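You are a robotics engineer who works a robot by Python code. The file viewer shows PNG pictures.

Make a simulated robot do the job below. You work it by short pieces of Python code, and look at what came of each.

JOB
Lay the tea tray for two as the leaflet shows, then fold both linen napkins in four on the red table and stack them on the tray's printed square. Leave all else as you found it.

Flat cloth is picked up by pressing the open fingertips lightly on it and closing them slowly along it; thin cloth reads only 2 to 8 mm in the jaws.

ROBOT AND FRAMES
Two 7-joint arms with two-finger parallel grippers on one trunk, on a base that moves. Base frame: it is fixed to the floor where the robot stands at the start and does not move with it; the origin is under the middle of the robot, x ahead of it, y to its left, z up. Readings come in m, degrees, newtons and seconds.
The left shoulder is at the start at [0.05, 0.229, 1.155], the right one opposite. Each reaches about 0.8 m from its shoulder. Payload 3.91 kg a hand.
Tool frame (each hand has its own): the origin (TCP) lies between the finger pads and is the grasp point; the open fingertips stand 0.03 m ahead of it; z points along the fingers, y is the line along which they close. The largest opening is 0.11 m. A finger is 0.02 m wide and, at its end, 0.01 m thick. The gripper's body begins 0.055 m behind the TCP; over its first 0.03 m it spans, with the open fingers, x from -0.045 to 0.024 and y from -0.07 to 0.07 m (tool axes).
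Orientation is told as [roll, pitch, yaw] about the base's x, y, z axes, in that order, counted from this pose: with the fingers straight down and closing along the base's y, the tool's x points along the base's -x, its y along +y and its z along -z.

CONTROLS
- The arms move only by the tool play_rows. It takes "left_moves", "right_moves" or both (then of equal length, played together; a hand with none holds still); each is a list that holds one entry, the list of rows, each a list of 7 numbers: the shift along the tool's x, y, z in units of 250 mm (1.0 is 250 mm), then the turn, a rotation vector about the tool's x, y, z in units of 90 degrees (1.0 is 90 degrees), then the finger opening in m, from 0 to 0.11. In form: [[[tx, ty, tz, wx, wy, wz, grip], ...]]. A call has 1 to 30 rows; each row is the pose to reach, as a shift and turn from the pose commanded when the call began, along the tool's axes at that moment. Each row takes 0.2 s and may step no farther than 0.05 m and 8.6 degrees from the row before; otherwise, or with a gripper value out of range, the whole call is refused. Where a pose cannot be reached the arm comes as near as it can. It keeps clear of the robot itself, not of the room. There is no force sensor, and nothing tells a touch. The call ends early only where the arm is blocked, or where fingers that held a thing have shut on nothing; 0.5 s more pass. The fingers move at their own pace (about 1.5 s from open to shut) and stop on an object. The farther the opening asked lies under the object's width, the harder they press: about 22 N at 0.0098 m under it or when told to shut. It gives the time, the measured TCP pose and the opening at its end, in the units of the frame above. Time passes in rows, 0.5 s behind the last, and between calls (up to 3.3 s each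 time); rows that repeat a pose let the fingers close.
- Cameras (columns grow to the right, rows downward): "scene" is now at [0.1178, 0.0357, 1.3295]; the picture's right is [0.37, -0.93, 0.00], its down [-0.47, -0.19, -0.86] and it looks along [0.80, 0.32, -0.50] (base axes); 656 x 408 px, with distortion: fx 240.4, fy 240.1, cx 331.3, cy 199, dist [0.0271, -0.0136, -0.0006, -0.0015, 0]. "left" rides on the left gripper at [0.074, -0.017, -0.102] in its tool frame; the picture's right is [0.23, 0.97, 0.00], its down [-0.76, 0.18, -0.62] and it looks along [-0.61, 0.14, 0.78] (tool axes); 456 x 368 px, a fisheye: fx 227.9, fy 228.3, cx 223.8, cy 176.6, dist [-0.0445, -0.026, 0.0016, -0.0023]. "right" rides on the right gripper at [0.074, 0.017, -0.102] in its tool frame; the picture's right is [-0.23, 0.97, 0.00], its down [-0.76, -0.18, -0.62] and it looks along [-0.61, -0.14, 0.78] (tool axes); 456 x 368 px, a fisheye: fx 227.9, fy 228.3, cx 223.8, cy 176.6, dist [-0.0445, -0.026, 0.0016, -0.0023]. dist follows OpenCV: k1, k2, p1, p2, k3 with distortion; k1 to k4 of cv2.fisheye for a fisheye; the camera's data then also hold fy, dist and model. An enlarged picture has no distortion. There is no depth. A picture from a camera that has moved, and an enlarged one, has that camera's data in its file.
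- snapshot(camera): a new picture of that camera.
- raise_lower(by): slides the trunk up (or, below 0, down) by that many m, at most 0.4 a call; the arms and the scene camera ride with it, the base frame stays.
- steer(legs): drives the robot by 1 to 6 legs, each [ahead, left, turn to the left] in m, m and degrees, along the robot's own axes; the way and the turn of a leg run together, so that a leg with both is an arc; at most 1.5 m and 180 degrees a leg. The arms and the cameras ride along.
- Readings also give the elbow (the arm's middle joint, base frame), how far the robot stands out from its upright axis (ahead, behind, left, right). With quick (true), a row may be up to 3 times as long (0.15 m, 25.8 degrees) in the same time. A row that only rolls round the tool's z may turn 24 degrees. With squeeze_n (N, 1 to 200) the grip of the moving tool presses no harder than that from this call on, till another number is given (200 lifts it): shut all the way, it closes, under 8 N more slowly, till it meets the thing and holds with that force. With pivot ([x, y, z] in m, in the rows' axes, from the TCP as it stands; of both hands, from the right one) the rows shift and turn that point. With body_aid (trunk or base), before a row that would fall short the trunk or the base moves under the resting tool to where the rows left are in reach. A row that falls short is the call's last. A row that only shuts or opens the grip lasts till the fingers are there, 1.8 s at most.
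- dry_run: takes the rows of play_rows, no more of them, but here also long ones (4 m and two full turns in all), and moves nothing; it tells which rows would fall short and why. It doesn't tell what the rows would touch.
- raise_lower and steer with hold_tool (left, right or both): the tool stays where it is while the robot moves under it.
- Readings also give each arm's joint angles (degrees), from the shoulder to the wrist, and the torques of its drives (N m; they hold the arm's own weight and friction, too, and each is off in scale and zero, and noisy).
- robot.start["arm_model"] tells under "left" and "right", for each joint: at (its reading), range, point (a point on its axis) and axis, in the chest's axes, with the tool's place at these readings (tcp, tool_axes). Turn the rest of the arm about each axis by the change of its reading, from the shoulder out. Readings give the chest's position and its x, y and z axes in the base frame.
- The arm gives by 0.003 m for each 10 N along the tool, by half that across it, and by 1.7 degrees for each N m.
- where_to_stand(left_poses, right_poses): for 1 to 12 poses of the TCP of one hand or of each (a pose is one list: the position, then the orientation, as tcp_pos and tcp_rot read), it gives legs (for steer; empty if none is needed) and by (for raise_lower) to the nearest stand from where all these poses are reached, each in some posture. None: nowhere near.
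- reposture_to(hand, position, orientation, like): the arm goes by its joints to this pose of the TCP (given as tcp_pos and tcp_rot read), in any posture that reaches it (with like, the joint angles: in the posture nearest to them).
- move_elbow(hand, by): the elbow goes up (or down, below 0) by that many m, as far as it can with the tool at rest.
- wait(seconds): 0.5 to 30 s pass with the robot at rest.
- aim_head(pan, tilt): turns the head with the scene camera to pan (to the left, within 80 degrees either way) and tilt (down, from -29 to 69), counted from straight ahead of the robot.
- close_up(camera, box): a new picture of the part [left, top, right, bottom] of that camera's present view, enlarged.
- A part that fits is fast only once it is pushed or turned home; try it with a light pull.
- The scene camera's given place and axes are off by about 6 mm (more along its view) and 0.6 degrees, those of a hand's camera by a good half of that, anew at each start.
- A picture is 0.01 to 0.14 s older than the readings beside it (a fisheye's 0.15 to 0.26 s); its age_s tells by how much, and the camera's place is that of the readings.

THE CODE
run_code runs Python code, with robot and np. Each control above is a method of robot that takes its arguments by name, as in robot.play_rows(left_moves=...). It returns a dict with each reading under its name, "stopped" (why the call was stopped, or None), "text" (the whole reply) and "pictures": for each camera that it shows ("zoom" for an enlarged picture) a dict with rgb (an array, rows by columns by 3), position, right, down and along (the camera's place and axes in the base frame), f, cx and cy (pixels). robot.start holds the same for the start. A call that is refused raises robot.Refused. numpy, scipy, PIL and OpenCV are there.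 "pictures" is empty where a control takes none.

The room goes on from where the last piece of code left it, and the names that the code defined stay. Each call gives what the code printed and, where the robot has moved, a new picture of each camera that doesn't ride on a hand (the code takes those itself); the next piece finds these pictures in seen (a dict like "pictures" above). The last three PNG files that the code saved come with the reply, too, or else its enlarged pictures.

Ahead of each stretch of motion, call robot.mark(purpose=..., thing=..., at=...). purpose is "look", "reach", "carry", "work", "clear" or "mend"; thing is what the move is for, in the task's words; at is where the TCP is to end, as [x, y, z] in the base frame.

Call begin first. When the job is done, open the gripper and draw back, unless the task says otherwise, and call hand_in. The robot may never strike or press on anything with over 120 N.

Request:
begin()

```text
The code runs in /workdir/runs/start0.
t: 0.0
left_tcp_pos: [0.3715, 0.4045, 1.0016]
left_tcp_rot: [0.0, -0.2, 0.3]
left_gripper_width: 0.11
left_joint angles: [74.7, 83.5, -66.7, 113.6, 91.6, -98.0, 30.1]
left_joint torques: [7.12, 2.08, 5.96, -0.11, -0.03, -0.01, -0.01]
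left_elbow: [0.1031, 0.535, 1.1481]
right_tcp_pos: [0.355, 0.0076, 1.3884]
right_tcp_rot: [0.3, 0.0, -0.6]
right_gripper_width: 0.11
right_joint angles: [156.6, -3.7, -119.0, 48.3, 159.6, -115.0, 50.9]
right_joint torques: [5.67, 3.75, 1.23, -5.46, 0.05, 0.03, 0.04]
right_elbow: [0.181, -0.191, 1.4341]
trunk travel left (down, up): [-0.375, 0.128]
robot x, y, heading: [-0.0011, 0.0012, -0.1]
stands out: [0.42, 0.3, 0.6, 0.3]
chest position: [-0.0002, -0.0001, 1.1547]
chest axes: [[1.0, 0.0, 0.0], [0.0, 1.0, 0.0], [0.0, 0.0, 1.0]]
head pan, tilt: [22.0, 30.1]
at 0 s; pictures: scene
```

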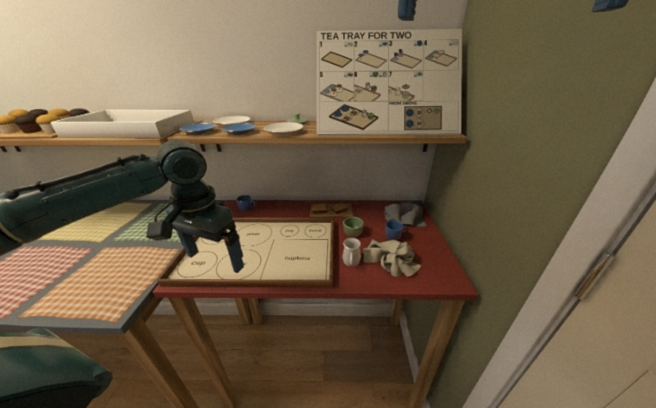

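```python
print(robot.start.keys())
print(robot.start['arm_model'])
p=robot.start['pictures']['scene']; print({k:v for k,v in p.items() if k!='rgb'})
from PIL import Image
def cu(cam,box,name):
    r=robot.close_up(camera=cam,box=box); z=r['pictures']['zoom']; Image.fromarray(z['rgb']).save(name+'.png'); print(z['rgb'].shape,{k:v for k,v in z.items() if k!='rgb'}); return z
z1=cu('scene',[310,25,470,140],'leaf')
z2=cu('scene',[300,185,460,300],'table')
z3=cu('scene',[165,90,325,150],'shelf')
```

```text
dict_keys(['stopped', 'text', 't', 'left_tcp_pos', 'left_tcp_rot', 'left_gripper_width', 'left_joint angles', 'left_joint torques', 'left_elbow', 'right_tcp_pos', 'right_tcp_rot', 'right_gripper_width', 'right_joint angles', 'right_joint torques', 'right_elbow', 'trunk travel left (down, up)', 'robot x, y, heading', 'stands out', 'chest position', 'chest axes', 'head pan, tilt', 'pictures', 'arm_model'])
{'left': {'at': [74.74, 83.52, -66.66, 113.58, 91.64, -97.96, 30.08], 'range': [[-66.0, 170.0], [-23.0, 147.0], [-147.0, 147.0], [2.0, 144.0], [-164.0, 164.0], [-115.0, 115.0], [-172.0, 172.0]], 'point': [[0.05, 0.1646, 0.0], [0.05, 0.229, 0.0], [0.0601, 0.3214, -0.0028], [0.1034, 0.5349, -0.0064], [0.1958, 0.5051, 0.0079], [0.3709, 0.4046, 0.0368], [0.3711, 0.4045, -0.0182]], 'axis': [[0.0, -1.0, 0.0], [0.2633, 0.0, 0.9647], [-0.1089, -0.9936, 0.0297], [0.138, -0.0447, -0.9894], [-0.8587, 0.4925, -0.142], [-0.4974, -0.8675, -0.0012], [-0.0038, 0.0008, 1.0]], 'slides': [False, False, False, False, False, False, False], 'tcp': [0.3716, 0.4044, -0.1532], 'tool_axes': [[-1.0, -0.0044, -0.0038], [-0.0044, 1.0, -0.0008], [0.0038, -0.0008, -1.0]]}, 'right': {'at': [156.6, -3.74, -118.96, 48.33, 159.64, -114.99, 50.91], 'range': [[-66.0, 170.0], [-23.0, 147.0], [-147.0, 147.0],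 [2.0, 144.0], [-164.0, 164.0], [-115.0, 115.0], [-172.0, 172.0]], 'point': [[0.05, -0.1646, 0.0], [0.05, -0.229, 0.0], [0.0869, -0.2229, 0.0852], [0.1813, -0.1913, 0.279], [0.2372, -0.1352, 0.3368], [0.3552, 0.0067, 0.4238], [0.3552, 0.007, 0.3688]], 'axis': [[0.0, -1.0, 0.0], [0.9177, 0.0, -0.3972], [0.3964, 0.0652, 0.9158], [-0.8155, 0.4832, 0.3186], [0.5785, 0.6955, 0.4261], [0.77, -0.638, -0.0041], [-0.0006, 0.0057, -1.0]], 'slides': [False, False, False, False, False, False, False], 'tcp': [0.3551, 0.0078, 0.2338], 'tool_axes': [[-1.0, 0.0096, 0.0006], [0.0096, 0.9999, 0.0057], [-0.0006, 0.0057, -1.0]]}}
{'position': array([0.1178, 0.0357, 1.3295]), 'right': array([ 0.3744, -0.9273,  0.    ]), 'down': array([-0.4655, -0.1879, -0.8649]), 'along': array([ 0.802 ,  0.3238, -0.502 ]), 'f': 240.4, 'cx': 331.3, 'cy': 199.0, 'fy': 240.1, 'dist': array([ 0.0271, -0.0136, -0.0006, -0.0015,  0.    ]), 'model': 'radial', 'age_s': 0.036}
(412, 656, 3) {'position': array([0.1178, 0.0357, 1.3295]), 'right': array([ 0.3744, -0.9273,  0.    ]), 'down': array([-0.4655, -0.1879, -0.8649]), 'along': array([ 0.802 ,  0.3238, -0.502 ]), 'f': 871.1, 'cx': 116.6, 'cy': 624.0, 'age_s': 0.036}
(412, 656, 3) {'position': array([0.1178, 0.0357, 1.3295]), 'right': array([ 0.3744, -0.9273,  0.    ]), 'down': array([-0.4655, -0.1879, -0.8649]), 'along': array([ 0.802 ,  0.3238, -0.502 ]), 'f': 862.0, 'cx': 154.3, 'cy': 50.1, 'age_s': 0.036}
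(412, 656, 3) {'position': array([0.1178, 0.0357, 1.3295]), 'right': array([ 0.3744, -0.9273,  0.    ]), 'down': array([-0.4655, -0.1879, -0.8649]), 'along': array([ 0.802 ,  0.3238, -0.502 ]), 'f': 998.5, 'cx': 681.5, 'cy': 531.6, 'age_s': 0.036}
at 0 s; pictures: leaf.png, table.png, shelf.png
```

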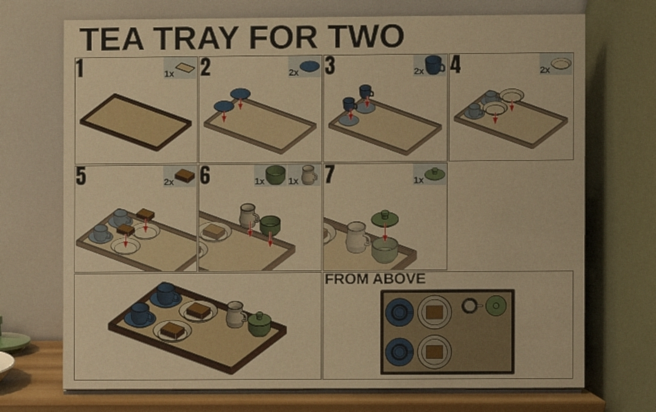

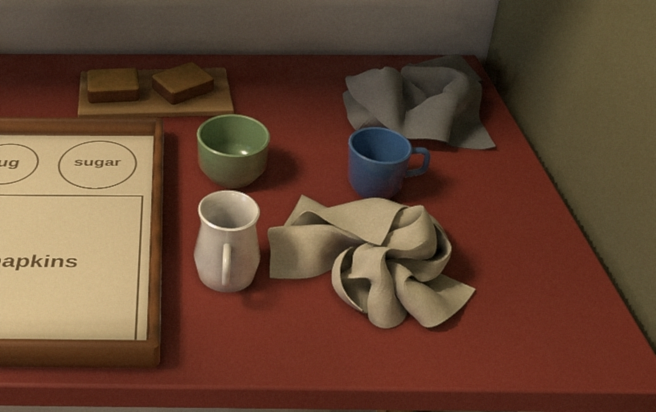

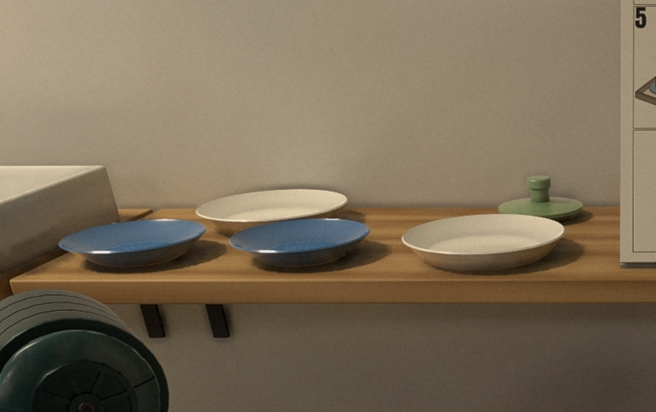

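```python
z1=cu('scene',[315,38,390,102],'leaf1')
z2=cu('scene',[385,95,465,138],'leaf2')
z3=cu('scene',[320,98,390,138],'leaf3')
```

```text
(412, 656, 3) {'position': array([0.1178, 0.0357, 1.3295]), 'right': array([ 0.3744, -0.9273,  0.    ]), 'down': array([-0.4655, -0.1879, -0.8649]), 'along': array([ 0.802 ,  0.3238, -0.502 ]), 'f': 1570.9, 'cx': 189.7, 'cy': 1042.6, 'age_s': 0.036}
(412, 656, 3) {'position': array([0.1178, 0.0357, 1.3295]), 'right': array([ 0.3744, -0.9273,  0.    ]), 'down': array([-0.4655, -0.1879, -0.8649]), 'along': array([ 0.802 ,  0.3238, -0.502 ]), 'f': 1986.2, 'cx': -442.2, 'cy': 883.6, 'age_s': 0.036}
(412, 656, 3) {'position': array([0.1178, 0.0357, 1.3295]), 'right': array([ 0.3744, -0.9273,  0.    ]), 'down': array([-0.4655, -0.1879, -0.8649]), 'along': array([ 0.802 ,  0.3238, -0.502 ]), 'f': 2255.6, 'cx': 105.8, 'cy': 963.6, 'age_s': 0.036}
at 0 s; pictures: leaf1.png, leaf2.png, leaf3.png
```

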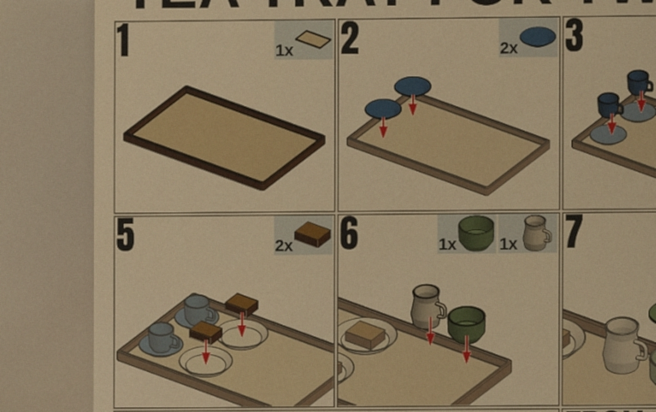

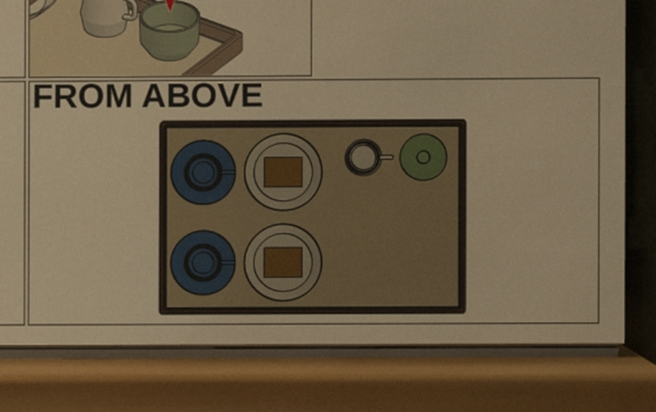

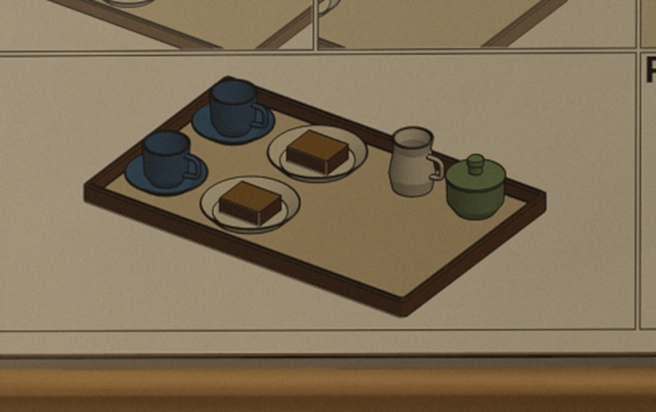

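```python
def snap(cam,name=None):
    r=robot.snapshot(camera=cam); p=r['pictures'][cam]; 
    im=Image.fromarray(p['rgb']); 
    if name: im.resize((im.width*2,im.height*2),Image.LANCZOS).save(name+'.png')
    return p
pl=snap('left','l'); pr=snap('right','r')
z3=cu('scene',[385,38,465,102],'leaf4')
print({k:v for k,v in pl.items() if k!='rgb'});print({k:v for k,v in pr.items() if k!='rgb'})
```

```text
(412, 656, 3) {'position': array([0.1178, 0.0357, 1.3295]), 'right': array([ 0.3744, -0.9273,  0.    ]), 'down': array([-0.4655, -0.1879, -0.8649]), 'along': array([ 0.802 ,  0.3238, -0.502 ]), 'f': 1562.3, 'cx': -276.7, 'cy': 1037.0, 'age_s': 0.036}
{'position': array([0.2966, 0.3862, 1.1027]), 'right': array([-2.310e-01,  9.729e-01, -6.000e-04]), 'down': array([0.7578, 0.1803, 0.6271]), 'along': array([ 0.6102,  0.1443, -0.779 ]), 'f': 227.9, 'cx': 223.8, 'cy': 176.6, 'fy': 228.3, 'dist': array([-0.0445, -0.026 ,  0.0016, -0.0023]), 'model': 'fisheye', 'age_s': 0.175}
{'position': array([0.2818, 0.0259, 1.4896]), 'right': array([0.2369, 0.9715, 0.0071]), 'down': array([ 0.7593, -0.1897,  0.6224]), 'along': array([ 0.6061, -0.142 , -0.7826]), 'f': 227.9, 'cx': 223.8, 'cy': 176.6, 'fy': 228.3, 'dist': array([-0.0445, -0.026 ,  0.0016, -0.0023]), 'model': 'fisheye', 'age_s': 0.203}
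at 0 s; pictures: l.png, r.png, leaf4.png
```

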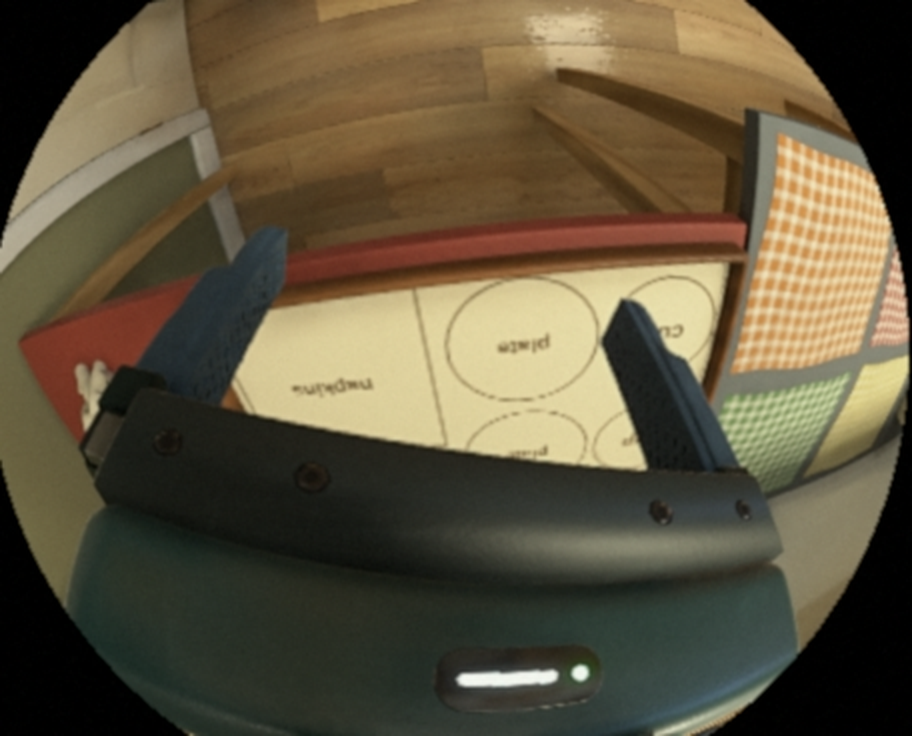

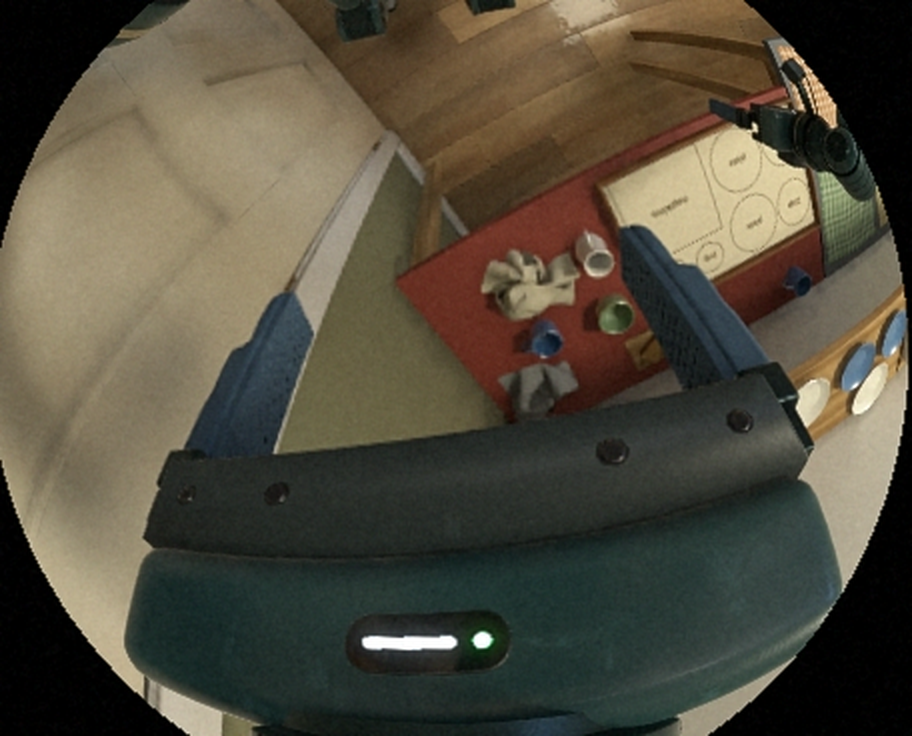

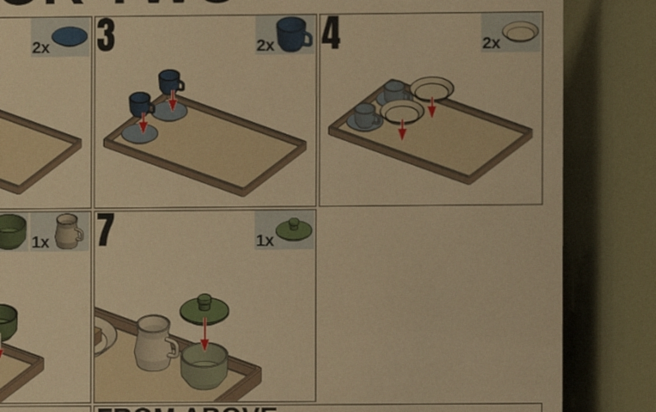

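```python
import cv2
from scipy.spatial.transform import Rotation as Rot
np.set_printoptions(precision=4,suppress=True)
def Rcam(p): return np.array([p['right'],p['down'],p['along']],float).T
def ray(p,uv):
    uv=np.array(uv,float).reshape(-1,1,2)
    K=np.array([[p['f'],0,p['cx']],[0,p.get('fy',p['f']),p['cy']],[0,0,1]])
    if 'dist' not in p: n=(uv.reshape(-1,2)-[p['cx'],p['cy']])/p['f']
    elif p['model']=='fisheye': n=cv2.fisheye.undistortPoints(uv,K,np.array(p['dist'],float)).reshape(-1,2)
    else: n=cv2.undistortPoints(uv,K,np.array(p['dist'],float)).reshape(-1,2)
    d=np.c_[n,np.ones(len(n))]@Rcam(p).T
    d/=np.linalg.norm(d,axis=1)[:,None]
    return d
def proj(p,X):
    X=np.array(X,float).reshape(-1,3); c=(X-p['position'])@Rcam(p)
    K=np.array([[p['f'],0,p['cx']],[0,p.get('fy',p['f']),p['cy']],[0,0,1]])
    if 'dist' not in p: return c[:,:2]/c[:,2:]*p['f']+[p['cx'],p['cy']]
    if p['model']=='fisheye':
        r=np.hypot(c[:,0],c[:,1]); th=np.arctan2(r,c[:,2]); k=p['dist']
        td=th*(1+k[0]*th**2+k[1]*th**4+k[2]*th**6+k[3]*th**8)
        return np.c_[K[0,0]*td*c[:,0]/np.maximum(r,1e-9)+K[0,2],K[1,1]*td*c[:,1]/np.maximum(r,1e-9)+K[1,2]]
    return cv2.projectPoints(c,np.zeros(3),np.zeros(3),K,np.array(p['dist'],float))[0].reshape(-1,2)
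def onz(p,uv,z):
    d=ray(p,uv); t=(z-p['position'][2])/d[:,2]; X=p['position']+d*t[:,None]
    return X[0] if len(X)==1 else X
def tri(*obs):
    A=np.zeros((3,3));b=np.zeros(3);L=[]
    for p,uv in obs:
        d=ray(p,uv)[0];M=np.eye(3)-np.outer(d,d);A+=M;b+=M@p['position'];L.append((M,p['position']))
    X=np.linalg.solve(A,b)
    return X,[round(float(np.linalg.norm(M@(X-o))),4) for M,o in L]
def cu(cam,box,name=None,gain=1.0):
    r=robot.close_up(camera=cam,box=[int(b) for b in box]); z=r['pictures']['zoom']
    if name: Image.fromarray(np.clip(z['rgb']*gain,0,255).astype(np.uint8)).save(name+'.png')
    return z
zr1=cu('right',[190,95,350,220],'a',1.3)
zr2=cu('right',[290,40,450,180],'b',1.3)
zr3=cu('right',[370,120,456,230],'c',1.3)
print(zr1['rgb'].shape)
```

```text
(456, 456, 3)
at 0 s; pictures: a.png, b.png, c.png
```

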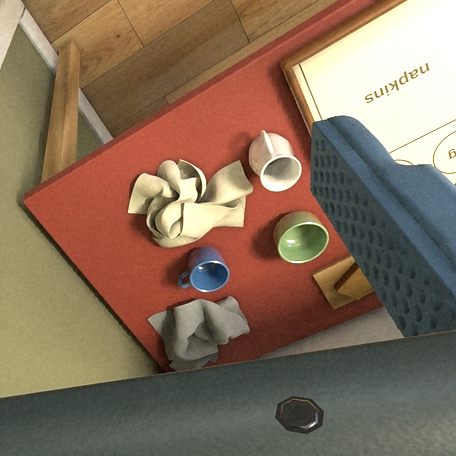

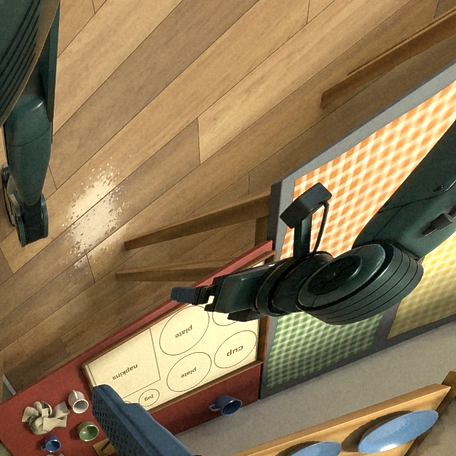

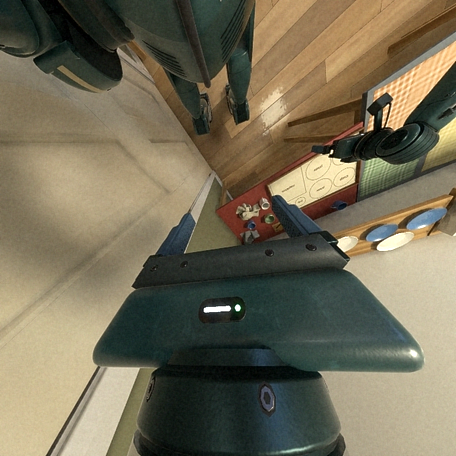

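```python
ps=robot.start['pictures']['scene']
zs1=cu('scene',[150,185,350,305],'a',1.3)
zs2=cu('scene',[300,185,490,305],'b',1.3)
zl1=cu('left',[100,90,390,250],'c',1.0)
for z in (zs1,zs2,zl1): print(z['f'],z['cx'],z['cy'])
```

```text
798.4 593.8 53.4
826.9 110.5 48.1
268.2 177.7 240.6
at 0 s; pictures: a.png, b.png, c.png
```

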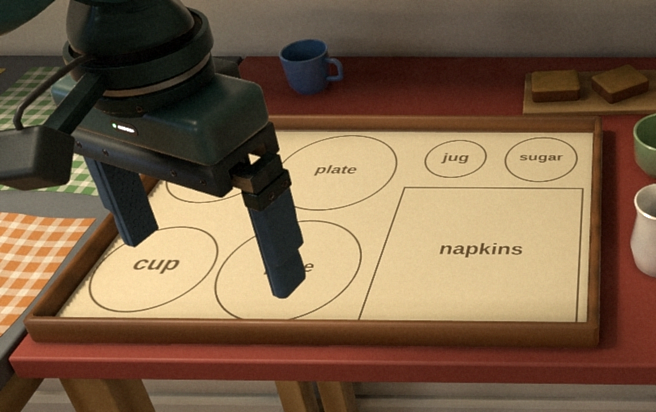

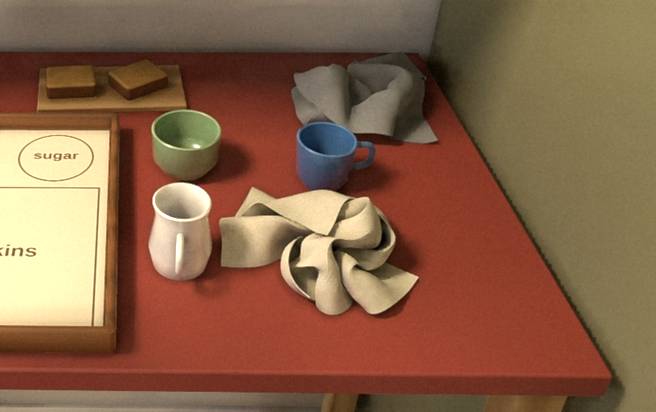

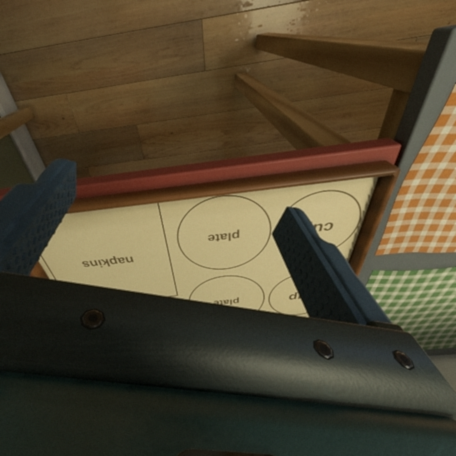

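```python
print('napkins txt',tri((zs1,(481,249)),(zl1,(107,263)),(zr1,(397,85))))
print('napkins txt',tri((zs1,(481,249)),(zl1,(107,263))))
print('table corner',tri((zs2,(611,378)),(zr1,(25,199))))
print('jug',tri((zs2,(182,200)),(zr1,(281,173))))
print('bowl',tri((zs2,(186,130)),(zr1,(303,241))))
print('cup',tri((zs2,(325,139)),(zr1,(208,276))))
print('cup2',tri((zs1,(303,51)),(zr2,(230,407))))
print('cuptext',tri((zs1,(156,264)),(zl1,(320,227))))
print('plate far text',tri((zs1,(335,170)),(zl1,(227,301)),(zr2,(188,375))))
print('table left corner',tri((zs1,(9,361)),(zl1,(400,152)),(zr2,(272,246))))
for nm,uv in dict(s1=(197.5,127),s2=(238,127),p1=(232,120),p2=(284,126),lid=(298,116)).items(): print(nm,ray(ps,uv))
zsh=cu('scene',[165,90,325,150])
for nm,a,b in [('s1',(132,237),(898/2,333/2)),('s2',(299,236),(858/2,368/2)),('p1',(271,206),(872/2,391/2)),('p2',(483,235),(812/2,401/2))]:
    print(nm,tri((zsh,a),(pr,b)))
```

```text
napkins txt (array([0.5958, 0.3465, 0.8009]), [0.008, 0.0041, 0.0058])
napkins txt (array([0.6008, 0.3448, 0.7944]), [0.0053, 0.0053])
table corner (array([ 0.6313, -0.1485,  0.8142]), [0.0059, 0.0059])
jug (array([0.6509, 0.1892, 0.8596]), [0.0046, 0.0046])
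bowl (array([0.7819, 0.2248, 0.836 ]), [0.0037, 0.0037])
cup (array([0.8041, 0.0875, 0.8463]), [0.0011, 0.0011])
cup2 (array([0.814 , 0.729 , 0.8086]), [0.0019, 0.0019])
cuptext (array([0.5196, 0.7048, 0.7056]), [0.0029, 0.0029])
plate far text (array([0.6673, 0.5706, 0.7758]), [0.0078, 0.005, 0.004])
table left corner (array([0.3738, 0.7416, 0.7065]), [0.01, 0.0098, 0.0073])
s1 [[ 0.6224  0.7545 -0.2082]]
s2 [[ 0.7161  0.6624 -0.2199]]
p1 [[ 0.7093  0.6775 -0.1948]]
p2 [[ 0.8181  0.5289 -0.226 ]]
lid [[ 0.8538  0.484  -0.1916]]
s1 (array([0.7112, 0.7631, 1.1327]), [0.0064, 0.0064])
s2 (array([0.7581, 0.6264, 1.1318]), [0.0001, 0.0001])
p1 (array([0.8571, 0.7463, 1.1271]), [0.0021, 0.0021])
p2 (array([0.7658, 0.4668, 1.1499]), [0.009, 0.009])
at 0 s; pictures: 017_zoom.png
```

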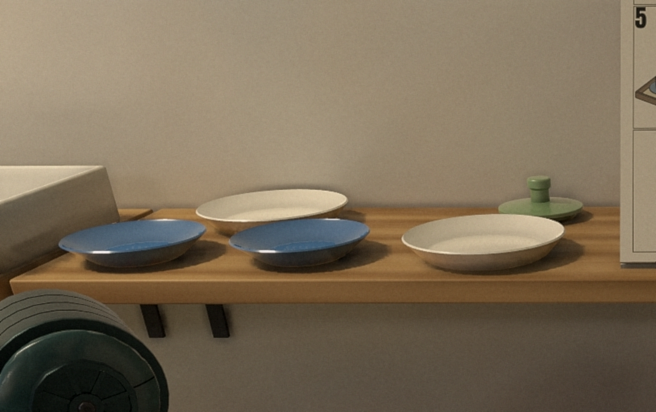

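```python
zt=0.78
for nm,z,uv in [('FR',zs2,(611,378)),('BR',zs2,(418,53)),('FL',zs1,(9,361)),('BL',zs1,(243,57)),('front mid',zs2,(5,372)),('back mid',zs2,(5,52))]:
    print(nm,onz(z,uv,zt))
for nm,z,uv in [('trayFR',zs1,(599,323)),('trayBR',zs1,(601,117)),('trayFL',zs1,(26,319))]:
    print(nm,onz(z,uv,zt+0.022))
a=onz(zs2,(611,378),zt);b=onz(zs1,(9,361),zt);d=b-a;print(np.degrees(np.arctan2(d[1],d[0]))-90,np.linalg.norm(d))
a=onz(zs2,(611,378),zt);b=onz(zs2,(418,53),zt);d=b-a;print(np.degrees(np.arctan2(d[1],d[0])),np.linalg.norm(d))
# floor line of the right wall
print(onz(pr,(392/2,138/2),0), onz(pr,(440/2,205/2),0), onz(pr,(300/2,40/2),0))
print(onz(ps,(415,378),0),onz(ps,(400,325),0),onz(ps,(250,322),0))
print(onz(pr,(634/2,36/2),0),onz(pr,(634/2,66/2),0),onz(pl,(558/2,74/2),0),onz(pl,(535/2,108/2),0))
print(onz(pr,(360/2,35/2),0),onz(pr,(490/2,10/2),0))
```

```text
FR [ 0.6646 -0.167   0.78  ]
BR [1.1347 0.0117 0.78  ]
FL [0.347 0.648 0.78 ]
BL [0.808 0.829 0.78 ]
front mid [0.4916 0.2765 0.78  ]
back mid [0.9344 0.5148 0.78  ]
trayFR [0.5478 0.2046 0.802 ]
trayBR [0.8277 0.3133 0.802 ]
trayFL [0.3722 0.6507 0.802 ]
21.28996059724051 0.8746358030451015
20.81178954999708 0.5029005983578301
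[ 0.5231 -0.2083  0.    ] [ 0.7993 -0.1161  0.    ] [ 0.0767 -0.4001  0.    ]
[ 0.8027 -0.1222  0.    ] [ 1.0463 -0.0173  0.    ] [0.7393 0.7965 0.    ]
[0.2875 0.6686 0.    ] [0.4032 0.6447 0.    ] [0.2773 0.649  0.    ] [0.3826 0.6202 0.    ]
[ 0.1364 -0.2096  0.    ] [0.1537 0.2029 0.    ]
at 0 s; pictures: none, as the robot has not moved
```

```python
za=cu('scene',[215,110,262,140],'a',1.5)
zb=cu('scene',[260,108,310,140],'b',1.5)
zc=cu('scene',[175,110,225,142],'c',1.5)
for z in (za,zb,zc): print(z['f'],z['cx'],z['cy'])
```

```text
3298.3 1590.3 1214.8
3103.8 922.2 1170.7
3095.5 1998.5 1136.8
at 0 s; pictures: a.png, b.png, c.png
```

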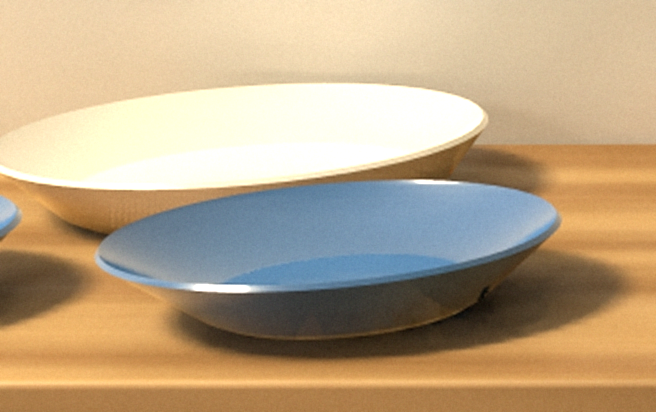

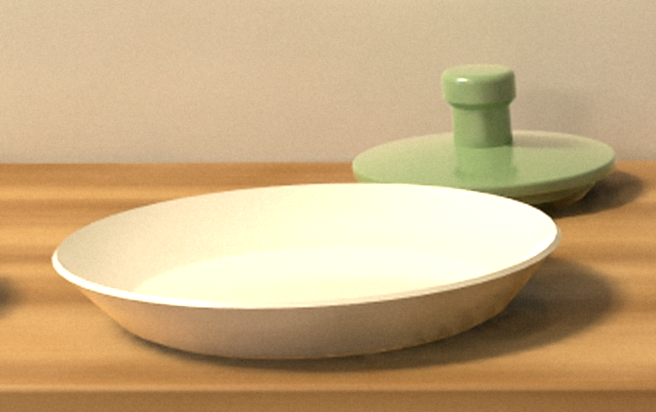

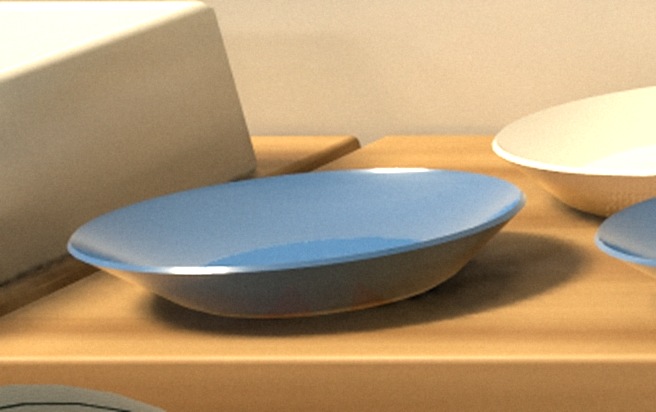

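```python
TH=np.radians(21.2)
RW=np.array([[np.cos(TH),-np.sin(TH),0],[np.sin(TH),np.cos(TH),0],[0,0,1]])  # room->base
def toR(X): return np.array(X,float)@RW
def toB(X): return np.array(X,float)@RW.T
AM=robot.start['arm_model']
def fk(hand,q,full=False):
    m=AM[hand]; T=np.eye(4); pts=[]; axs=[]
    for i in range(7):
        a=np.array(m['axis'][i]);a=a/np.linalg.norm(a);p=np.array(m['point'][i])
        pts.append(T[:3,:3]@p+T[:3,3]); axs.append(T[:3,:3]@a)
        R=Rot.from_rotvec(a*np.radians(q[i]-m['at'][i])).as_matrix()
        M=np.eye(4);M[:3,:3]=R;M[:3,3]=p-R@p;T=T@M
    P=T[:3,:3]@np.array(m['tcp'])+T[:3,3]; Rr=T[:3,:3]@np.array(m['tool_axes']).T
    return (P,Rr,np.array(pts),np.array(axs)) if full else (P,Rr)
R0=np.diag([-1.,1,-1])
def rpy2R(r): return Rot.from_euler('xyz',r,degrees=True).as_matrix()@R0
def R2rpy(R): return Rot.from_matrix(R@R0.T).as_euler('xyz',degrees=True)
for h in ('left','right'):
    P,Rr=fk(h,AM[h]['at']); print(P,R2rpy(Rr)); 
    P,Rr,pts,ax=fk(h,[0]*7,True); print(P,Rr,pts,ax)
print('left table corner',toR(onz(ps,(122,329),0.78)),toR(onz(ps,(160,284),0.78)))
print('legs',toR(onz(pr,(634/2,36/2),0)),toR(onz(pr,(634/2,66/2),0)))
print('wall',toR(onz(pr,(392/2,138/2),0)), toR(onz(pr,(440/2,205/2),0)), toR(onz(pr,(300/2,40/2),0)))
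print('wheels',onz(zr3,(200,130),0.03),onz(zr3,(238,120),0.03))
print(robot.where_to_stand(left_poses=[list(toB([0.94,0.454,1.13]))+[0,-45,21],list(toB([0.99,0.386,1.13]))+[0,-45,21],list(toB([0.655,0.40,0.8]))+[0,-45,21]],right_poses=[list(toB([0.8,-0.2,0.83]))+[0,-30,66],list(toB([0.655,0.4,0.83]))+[0,-30,66]])['text'])
```

```text
[ 0.3716  0.4044 -0.1532] [-0.0463 -0.2176  0.2522]
[ 0.0497  0.2289 -0.7999] [[-1.     -0.0001  0.0001]
 [-0.0001  1.     -0.0001]
 [-0.0001 -0.0001 -1.    ]] [[ 0.05    0.1646  0.    ]
 [ 0.05    0.229   0.    ]
 [ 0.0499  0.229  -0.093 ]
 [ 0.0699  0.229  -0.31  ]
 [ 0.0498  0.2291 -0.406 ]
 [ 0.0497  0.229  -0.6099]
 [ 0.0497  0.2289 -0.6649]] [[ 0.     -1.      0.    ]
 [ 1.      0.     -0.0001]
 [ 0.0001  0.      1.    ]
 [-0.     -1.      0.    ]
 [ 0.0001  0.      1.    ]
 [ 0.0001 -1.      0.0001]
 [-0.0001  0.0001  1.    ]]
[0.3551 0.0078 0.2338] [ 0.3264  0.0359 -0.5499]
[ 0.0499 -0.229  -0.8   ] [[-1.     -0.0001 -0.0002]
 [-0.0001  1.     -0.0001]
 [ 0.0001 -0.0001 -1.    ]] [[ 0.05   -0.1646  0.    ]
 [ 0.05   -0.229   0.    ]
 [ 0.05   -0.229  -0.093 ]
 [ 0.0699 -0.229  -0.31  ]
 [ 0.0499 -0.2289 -0.406 ]
 [ 0.05   -0.2289 -0.61  ]
 [ 0.05   -0.229  -0.665 ]] [[ 0.     -1.      0.    ]
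 [-1.      0.      0.0001]
 [-0.0001 -0.     -1.    ]
 [ 0.     -1.      0.    ]
 [-0.0001 -0.0001 -1.    ]
 [ 0.     -1.      0.0001]
 [-0.0002 -0.0001 -1.    ]]
left table corner [0.4564 0.4834 0.78  ] [0.5869 0.4768 0.78  ]
legs [0.5098 0.5194 0.    ] [0.6091 0.4553 0.    ]
wall [ 0.4124 -0.3834  0.    ] [ 0.7032 -0.3973  0.    ] [-0.0732 -0.4008  0.    ]
wheels [ 0.1157 -0.2124  0.03  ] [0.136  0.1742 0.03  ]
legs: [[0.225, 0.3, 0.0], [0.0, 0.0, 15.0]]
by: 0.0
at 0 s; pictures: scene
```

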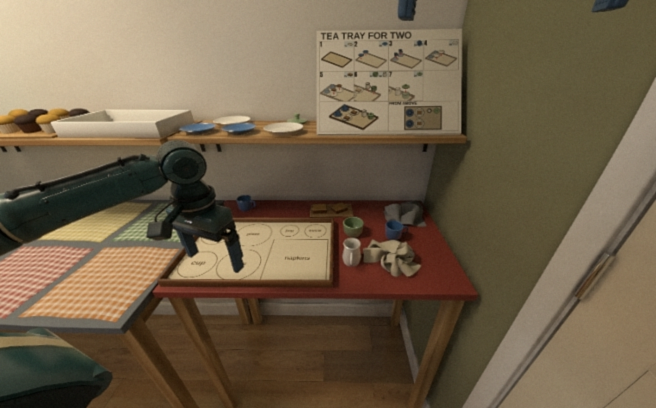

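```python
V0={}
for nm,b in dict(cup2=[225,188,270,216],cakes=[305,195,360,225],mid=[335,210,415,270],nap1=[355,230,430,285],nap2=[378,195,435,232],trayR=[255,215,345,292],trayL=[150,235,260,300],leafl=[310,25,470,140],shelf=[165,100,325,155],shelfR=[400,120,475,160]).items():
    V0[nm]=cu('scene',b)
V0['full']=ps
S={}
def upd(r):
    global S
    S=r
    if r.get('stopped'): print('STOPPED',r['stopped'])
    return r
upd(robot.start)
def legs_to(u,v,hdg_room):
    x,y,h=S['robot x, y, heading']; tgt=toB([u,v,0])[:2]; d=tgt-[x,y]
    hr=np.radians(h); d=np.array([[np.cos(hr),np.sin(hr)],[-np.sin(hr),np.cos(hr)]])@d
    th=np.radians(hdg_room)+TH-hr
    if abs(th)>1e-4:
        Vm=np.array([[np.sin(th),-(1-np.cos(th))],[1-np.cos(th),np.sin(th)]])/th; d=np.linalg.solve(Vm,d)
    return [[float(d[0]),float(d[1]),float(np.degrees(th))]]
robot.mark(purpose='reach',thing='saucer',at=list(toB([0.66,0.57,1.12])))
r=upd(robot.raise_lower(by=0.12))
V1={'full':snap('scene'),'tray':cu('scene',[150,200,350,330]),'right':cu('scene',[300,200,490,330]),'shelf':cu('scene',[165,110,325,190])}
L=legs_to(0.28,0.17,0);print(L)
r=upd(robot.steer(legs=L))
r=upd(robot.aim_head(pan=0,tilt=47));print(r['text']); print(toR(S['robot x, y, heading'][:2]+[0]))
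```

```text
[[0.2460353261153284, 0.21869423113228012, 21.3]]
t: 6.1
left_tcp_pos: [0.3941, 0.7674, 1.1217]
left_tcp_rot: [-0.1, -0.2, 21.7]
left_gripper_width: 0.11
left_joint angles: [75.3, 83.5, -67.2, 113.6, 91.7, -97.9, 30.1]
left_joint torques: [7.11, 2.06, 5.96, -0.12, -0.02, -0.01, -0.01]
left_elbow: [0.0971, 0.791, 1.2688]
right_tcp_pos: [0.5238, 0.3923, 1.5084]
right_tcp_rot: [0.3, 0.0, 20.9]
right_gripper_width: 0.11
right_joint angles: [156.6, -3.7, -119.0, 48.4, 159.7, -114.9, 50.9]
right_joint torques: [5.56, 3.58, 1.13, -5.68, 0.02, 0.04, 0.07]
right_elbow: [0.4349, 0.143, 1.554]
trunk travel left (down, up): [-0.495, 0.008]
robot x, y, heading: [0.1938, 0.2538, 21.6]
stands out: [0.42, 0.3, 0.6, 0.3]
chest position: [0.1962, 0.2551, 1.2751]
chest axes: [[0.9306, 0.3661, 0.0], [-0.3661, 0.9306, 0.0], [0.0, 0.0, 1.0]]
head pan, tilt: [0.0, 47.0]
[0.2725 0.1665 0.    ]
at 6 s; pictures: scene, 035_zoom.png, 036_zoom.png, 037_zoom.png
```

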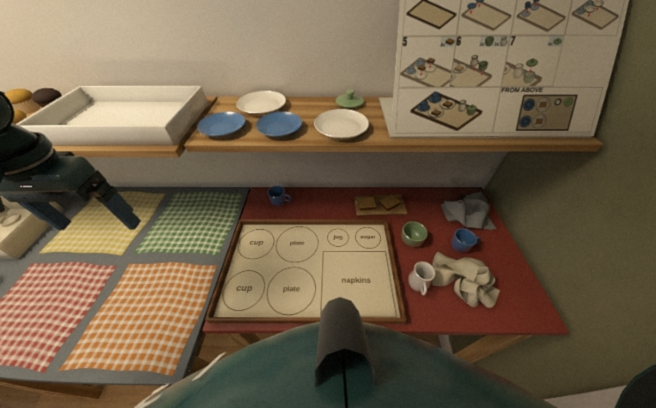

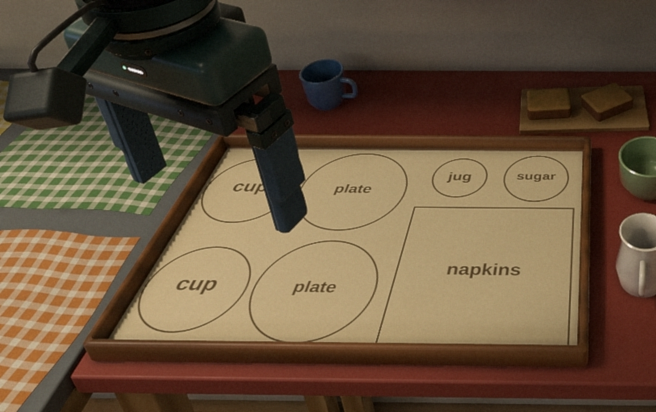

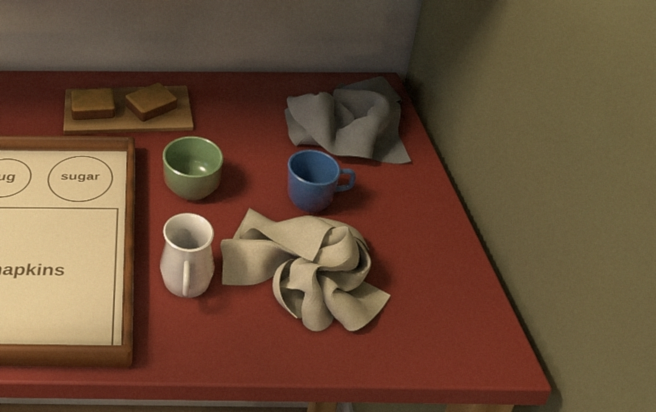

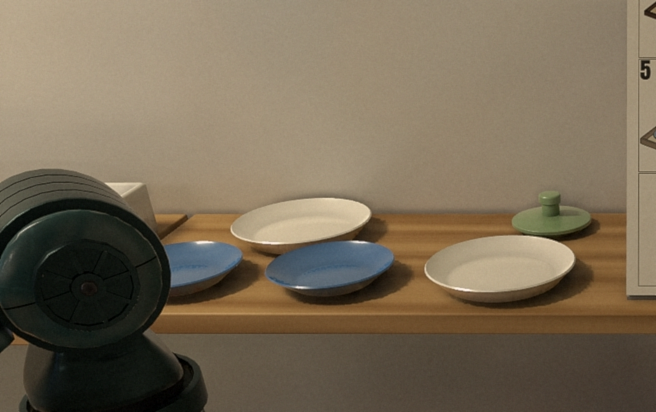

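```python
V2={'full':seen['scene']}
V2['tray']=cu('scene',[205,210,410,330],'a',1.3)
V2['right']=cu('scene',[345,180,575,340],'b',1.3)
V2['shelf']=cu('scene',[180,80,400,160],'c',1.2)
print(V2['full']['position'],toR(V2['full']['position']))
V2['L']=snap('left');V2['R']=snap('right')
```

```text
[0.3013 0.2964 1.4232] [0.3881 0.1674 1.4232]
at 6 s; pictures: a.png, b.png, c.png
```

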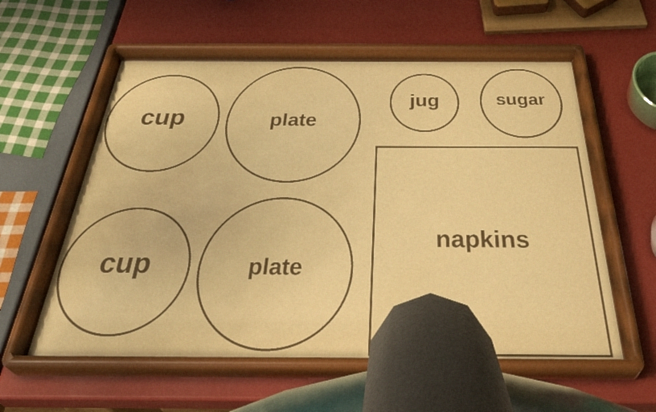

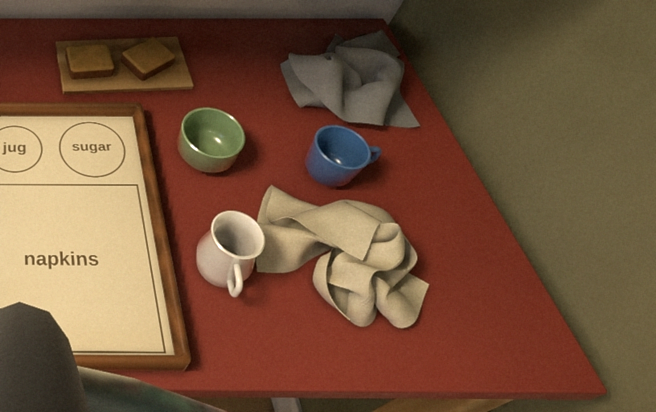

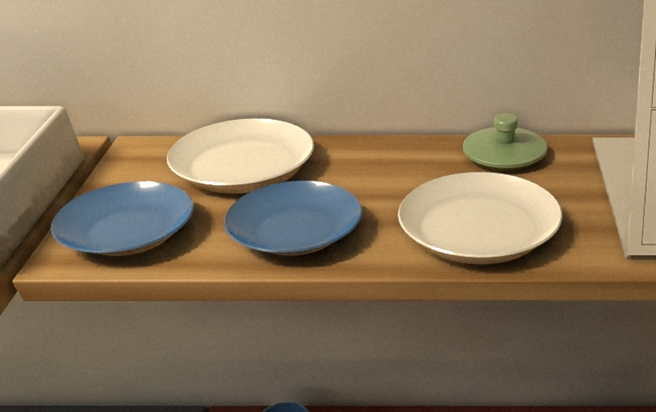

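```python
from scipy.optimize import least_squares
V2['leaf']=cu('scene',[385,0,620,145]); V2['leaf2']=cu('scene',[395,60,600,145])
V2['left']=cu('scene',[0,170,260,390]); V2['shelfR']=cu('scene',[460,80,640,170]); V2['muff']=cu('scene',[0,70,220,170])
sift=cv2.SIFT_create(contrastThreshold=0.01)
def feats(p):
    g=cv2.cvtColor(p['rgb'],cv2.COLOR_RGB2GRAY); g=cv2.GaussianBlur(g,(0,0),0.7); k,d=sift.detectAndCompute(g,None); return np.array([x.pt for x in k]),d
def match(a,b,gate=0.012):
    ka,da=feats(a);kb,db=feats(b); out=[]
    for m,n in cv2.BFMatcher().knnMatch(da,db,k=2):
        if m.distance<0.75*n.distance:
            X,e=tri((a,ka[m.queryIdx]),(b,kb[m.trainIdx]))
            u=toR(X)
            if max(e)<gate and 0.4<u[0]<1.25 and 0.6<u[2]<1.7: out.append((a,ka[m.queryIdx],b,kb[m.trainIdx],X))
    return out
pairs=[(V0['leafl'],V2['leaf']),(V0['leafl'],V2['leaf2']),(z2,V2['leaf2']),(z3,V2['leaf']),(zs1,V2['tray']),(V1['tray'],V2['tray']),(V0['trayR'],V2['tray']),(zs2,V2['right']),(V1['right'],V2['right']),(V1['shelf'],V2['shelf']),(V0['shelf'],V2['shelf']),(zs1,V1['tray']),(zs2,V1['right']),(V0['shelf'],V1['shelf'])]
M=[]
for a,b in pairs:
    m=match(a,b); print(len(m),end=' '); M+=m
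man=[[(zs1,(404,187)),(V1['tray'],(414,207)),(V2['tray'],(377,147))],[(zs1,(583,188)),(V1['tray'],(573,208)),(V2['tray'],(578,147))],
[(zs1,(455,158)),(V1['tray'],(459,177)),(V2['tray'],(424,101))],[(zs1,(541,158)),(V1['tray'],(536,177)),(V2['tray'],(520,100))],
[(zs1,(481,249)),(V1['tray'],(483,270)),(V2['tray'],(482,240))],[(zs1,(335,170)),(V1['tray'],(352,188)),(V2['tray'],(293,120))],
[(zs1,(156,264)),(V1['tray'],(196,285)),(V2['tray'],(125,264))],[(zs2,(611,378)),(V1['right'],(550,391)),(V2['right'],(607,393))]]
print()
for o in man: X,e=tri(*o); print(toR(X),e)
```

```text
379 272 95 119 22 68 27 25 57 37 15 148 185 42 
[0.7576 0.1929 0.8013] [0.0006, 0.0005, 0.0005]
[0.7574 0.01   0.8026] [0.0004, 0.0006, 0.0009]
[0.8092 0.1493 0.7992] [0.0006, 0.0006, 0.0006]
[0.8114 0.0566 0.7983] [0.0006, 0.0006, 0.0005]
[0.6699 0.1025 0.8012] [0.0004, 0.0005, 0.0002]
[0.7877 0.273  0.7992] [0.0007, 0.0005, 0.0003]
[0.6496 0.3966 0.798 ] [0.0006, 0.0008, 0.0004]
[ 0.5473 -0.3861  0.7955] [0.0008, 0.0008, 0.0014]
at 6 s; pictures: 048_zoom.png, 049_zoom.png, 050_zoom.png
```

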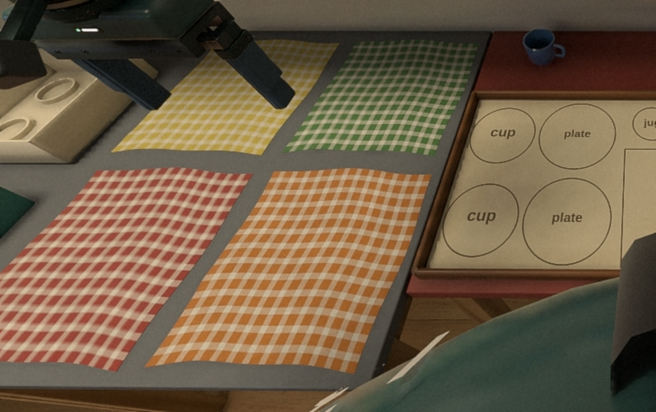

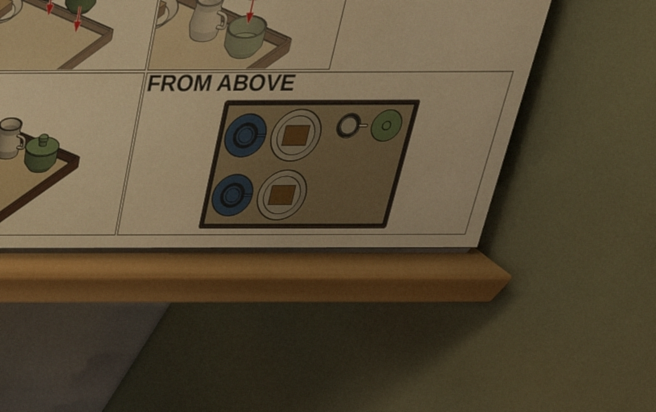

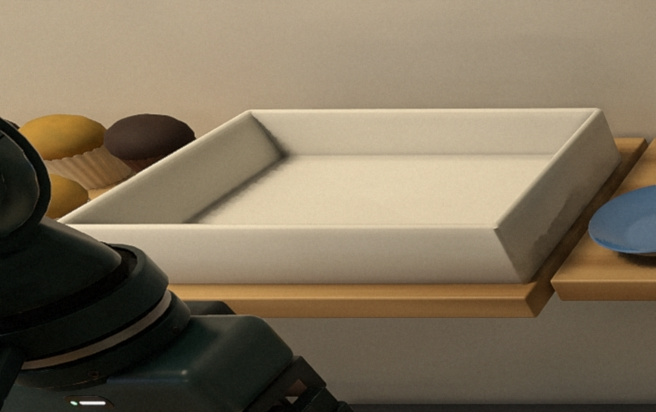

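```python
def corr(p,c):
    q=dict(p); R=Rcam(p); Rn=R@Rot.from_rotvec(c[:3]).as_matrix()
    q['position']=np.array(p['position'])+R@c[3:6]; q['right'],q['down'],q['along']=Rn.T; return q
def vid(p): return 0 if p['position'][2]<1.35 else (1 if p['position'][0]<0.2 else 2)
def camray(p,uv): return Rcam(p).T@ray(p,uv)[0]
DA=np.array([camray(a,ua) for a,ua,b,ub,X in M]);DB=np.array([camray(b,ub) for a,ua,b,ub,X in M])
IA=np.array([vid(m[0]) for m in M]);IB=np.array([vid(m[2]) for m in M])
VV=[V0['full'],V1['full'],V2['full']]
def poses(x):
    Rs=[];Ps=[]
    for i,p in enumerate(VV):
        q=corr(p,x[:6]);R=Rcam(q);P=q['position']
        if i<2:
            e=x[6+6*i:12+6*i];R=Rot.from_rotvec(e[:3]).as_matrix()@R;P=P+e[3:]
        Rs.append(R);Ps.append(P)
    return np.array(Rs),np.array(Ps)
def res(x):
    Rs,Ps=poses(x);a=np.einsum('nij,nj->ni',Rs[IA],DA);b=np.einsum('nij,nj->ni',Rs[IB],DB);t=Ps[IB]-Ps[IA];t/=np.linalg.norm(t,axis=1)[:,None]
    n=np.cross(t,a);n/=np.linalg.norm(n,axis=1)[:,None];e=(n*b).sum(1)/0.0006
    e=np.sign(e)*np.sqrt(np.log1p(e**2))
    return np.r_[e,x[:3]/0.008,x[3:6]/0.005,x[6:9]/0.0015,x[9:12]/0.001,x[12:15]/0.0015,x[15:18]/0.001]
s=least_squares(res,np.zeros(18),x_scale=0.001);print(np.degrees(s.x[:3]),s.x[3:6],np.degrees(s.x[6:9]),s.x[9:12],np.degrees(s.x[12:15]),s.x[15:],np.sqrt(np.mean(res(np.zeros(18))**2)),np.sqrt(np.mean(s.fun**2)))
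C=np.linalg.inv(s.jac.T@s.jac);print(np.degrees(np.sqrt(np.diag(C))[:3]),np.sqrt(np.diag(C))[3:6])
xs=s.x.copy(); CS=xs[:6].copy()
def cs(p,old=False):
    if not old: return corr(p,CS)
    Rs,Ps=poses(xs);i=vid(p);q=dict(p);q['position']=Ps[i];q['right'],q['down'],q['along']=Rs[i].T;return q
for o in man: X,e=tri(*[(cs(p,True),uv) for p,uv in o]); print(toR(X),e)
```

```text
[ 0.1872 -0.0387  0.4552] [-0.     -0.0014  0.0009] [-0.0185  0.0306  0.0172] [-0.      0.0003  0.0003] [0.025  0.0339 0.0245] [-0.     -0.0003 -0.0001] 1.6527970823086824 1.082337440479957
[0.2718 0.1666 0.1593] [0.005  0.0041 0.0041]
[0.7585 0.1945 0.8078] [0.0002, 0.0003, 0.0005]
[0.7579 0.0126 0.8075] [0.0002, 0.0006, 0.0006]
[0.8095 0.1509 0.8058] [0.0002, 0.0003, 0.0005]
[0.8115 0.0588 0.8041] [0.0001, 0.0003, 0.0002]
[0.6715 0.105  0.8061] [0.0003, 0.0003, 0.0001]
[0.7884 0.2739 0.8068] [0.0008, 0.0007, 0.0006]
[0.6523 0.3978 0.8053] [0.0003, 0.0005, 0.0004]
[ 0.5475 -0.3812  0.7965] [0.0001, 0.0006, 0.0006]
at 6 s; pictures: none, as the robot has not moved
```

```python
from PIL import ImageDraw
def tool(h,r=None):
    r=r or S; return np.array(r[h+'_tcp_pos']),rpy2R(r[h+'_tcp_rot'])
def draw(p,lines,name,scale=1,gain=1.3,pts=None):
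    im=Image.fromarray(np.clip(p['rgb']*gain,0,255).astype(np.uint8)); im=im.resize((im.width*scale,im.height*scale),Image.LANCZOS); d=ImageDraw.Draw(im)
    for L in lines:
        uv=(proj(p,L)+0.5)*scale-0.5; d.line([tuple(x) for x in uv],fill=(255,0,255),width=1)
    if pts is not None:
        for x in (proj(p,pts)+0.5)*scale-0.5: d.ellipse([x[0]-2,x[1]-2,x[0]+2,x[1]+2],outline=(0,255,255))
    im.save(name+'.png')
def fingerlines(h,r=None):
    r=r or S;P,R=tool(h,r);w=r[h+'_gripper_width']/2;out=[]
    for s in(1,-1):
        out.append(np.array([P+R@[x,s*y,z] for x,y,z in[(-.01,w,-.03),(-.01,w,.03),(.01,w,.03),(.01,w,-.03),(.01,w,.03),(.01,w+.01,.03),(-.01,w+.01,.03),(-.01,w,.03)]]))
    return out
zf=cu('scene',[25,165,155,245])
draw(cs(zf),fingerlines('left'),'a',2,2.0)
zz=cs(V1['tray'],True); r1=dict(robot.start); r1['left_tcp_pos']=np.array(r1['left_tcp_pos'])+[0,0,0.12]
draw(zz,fingerlines('left',r1),'b',2,2.0)
```

```text
at 6 s; pictures: a.png, b.png
```

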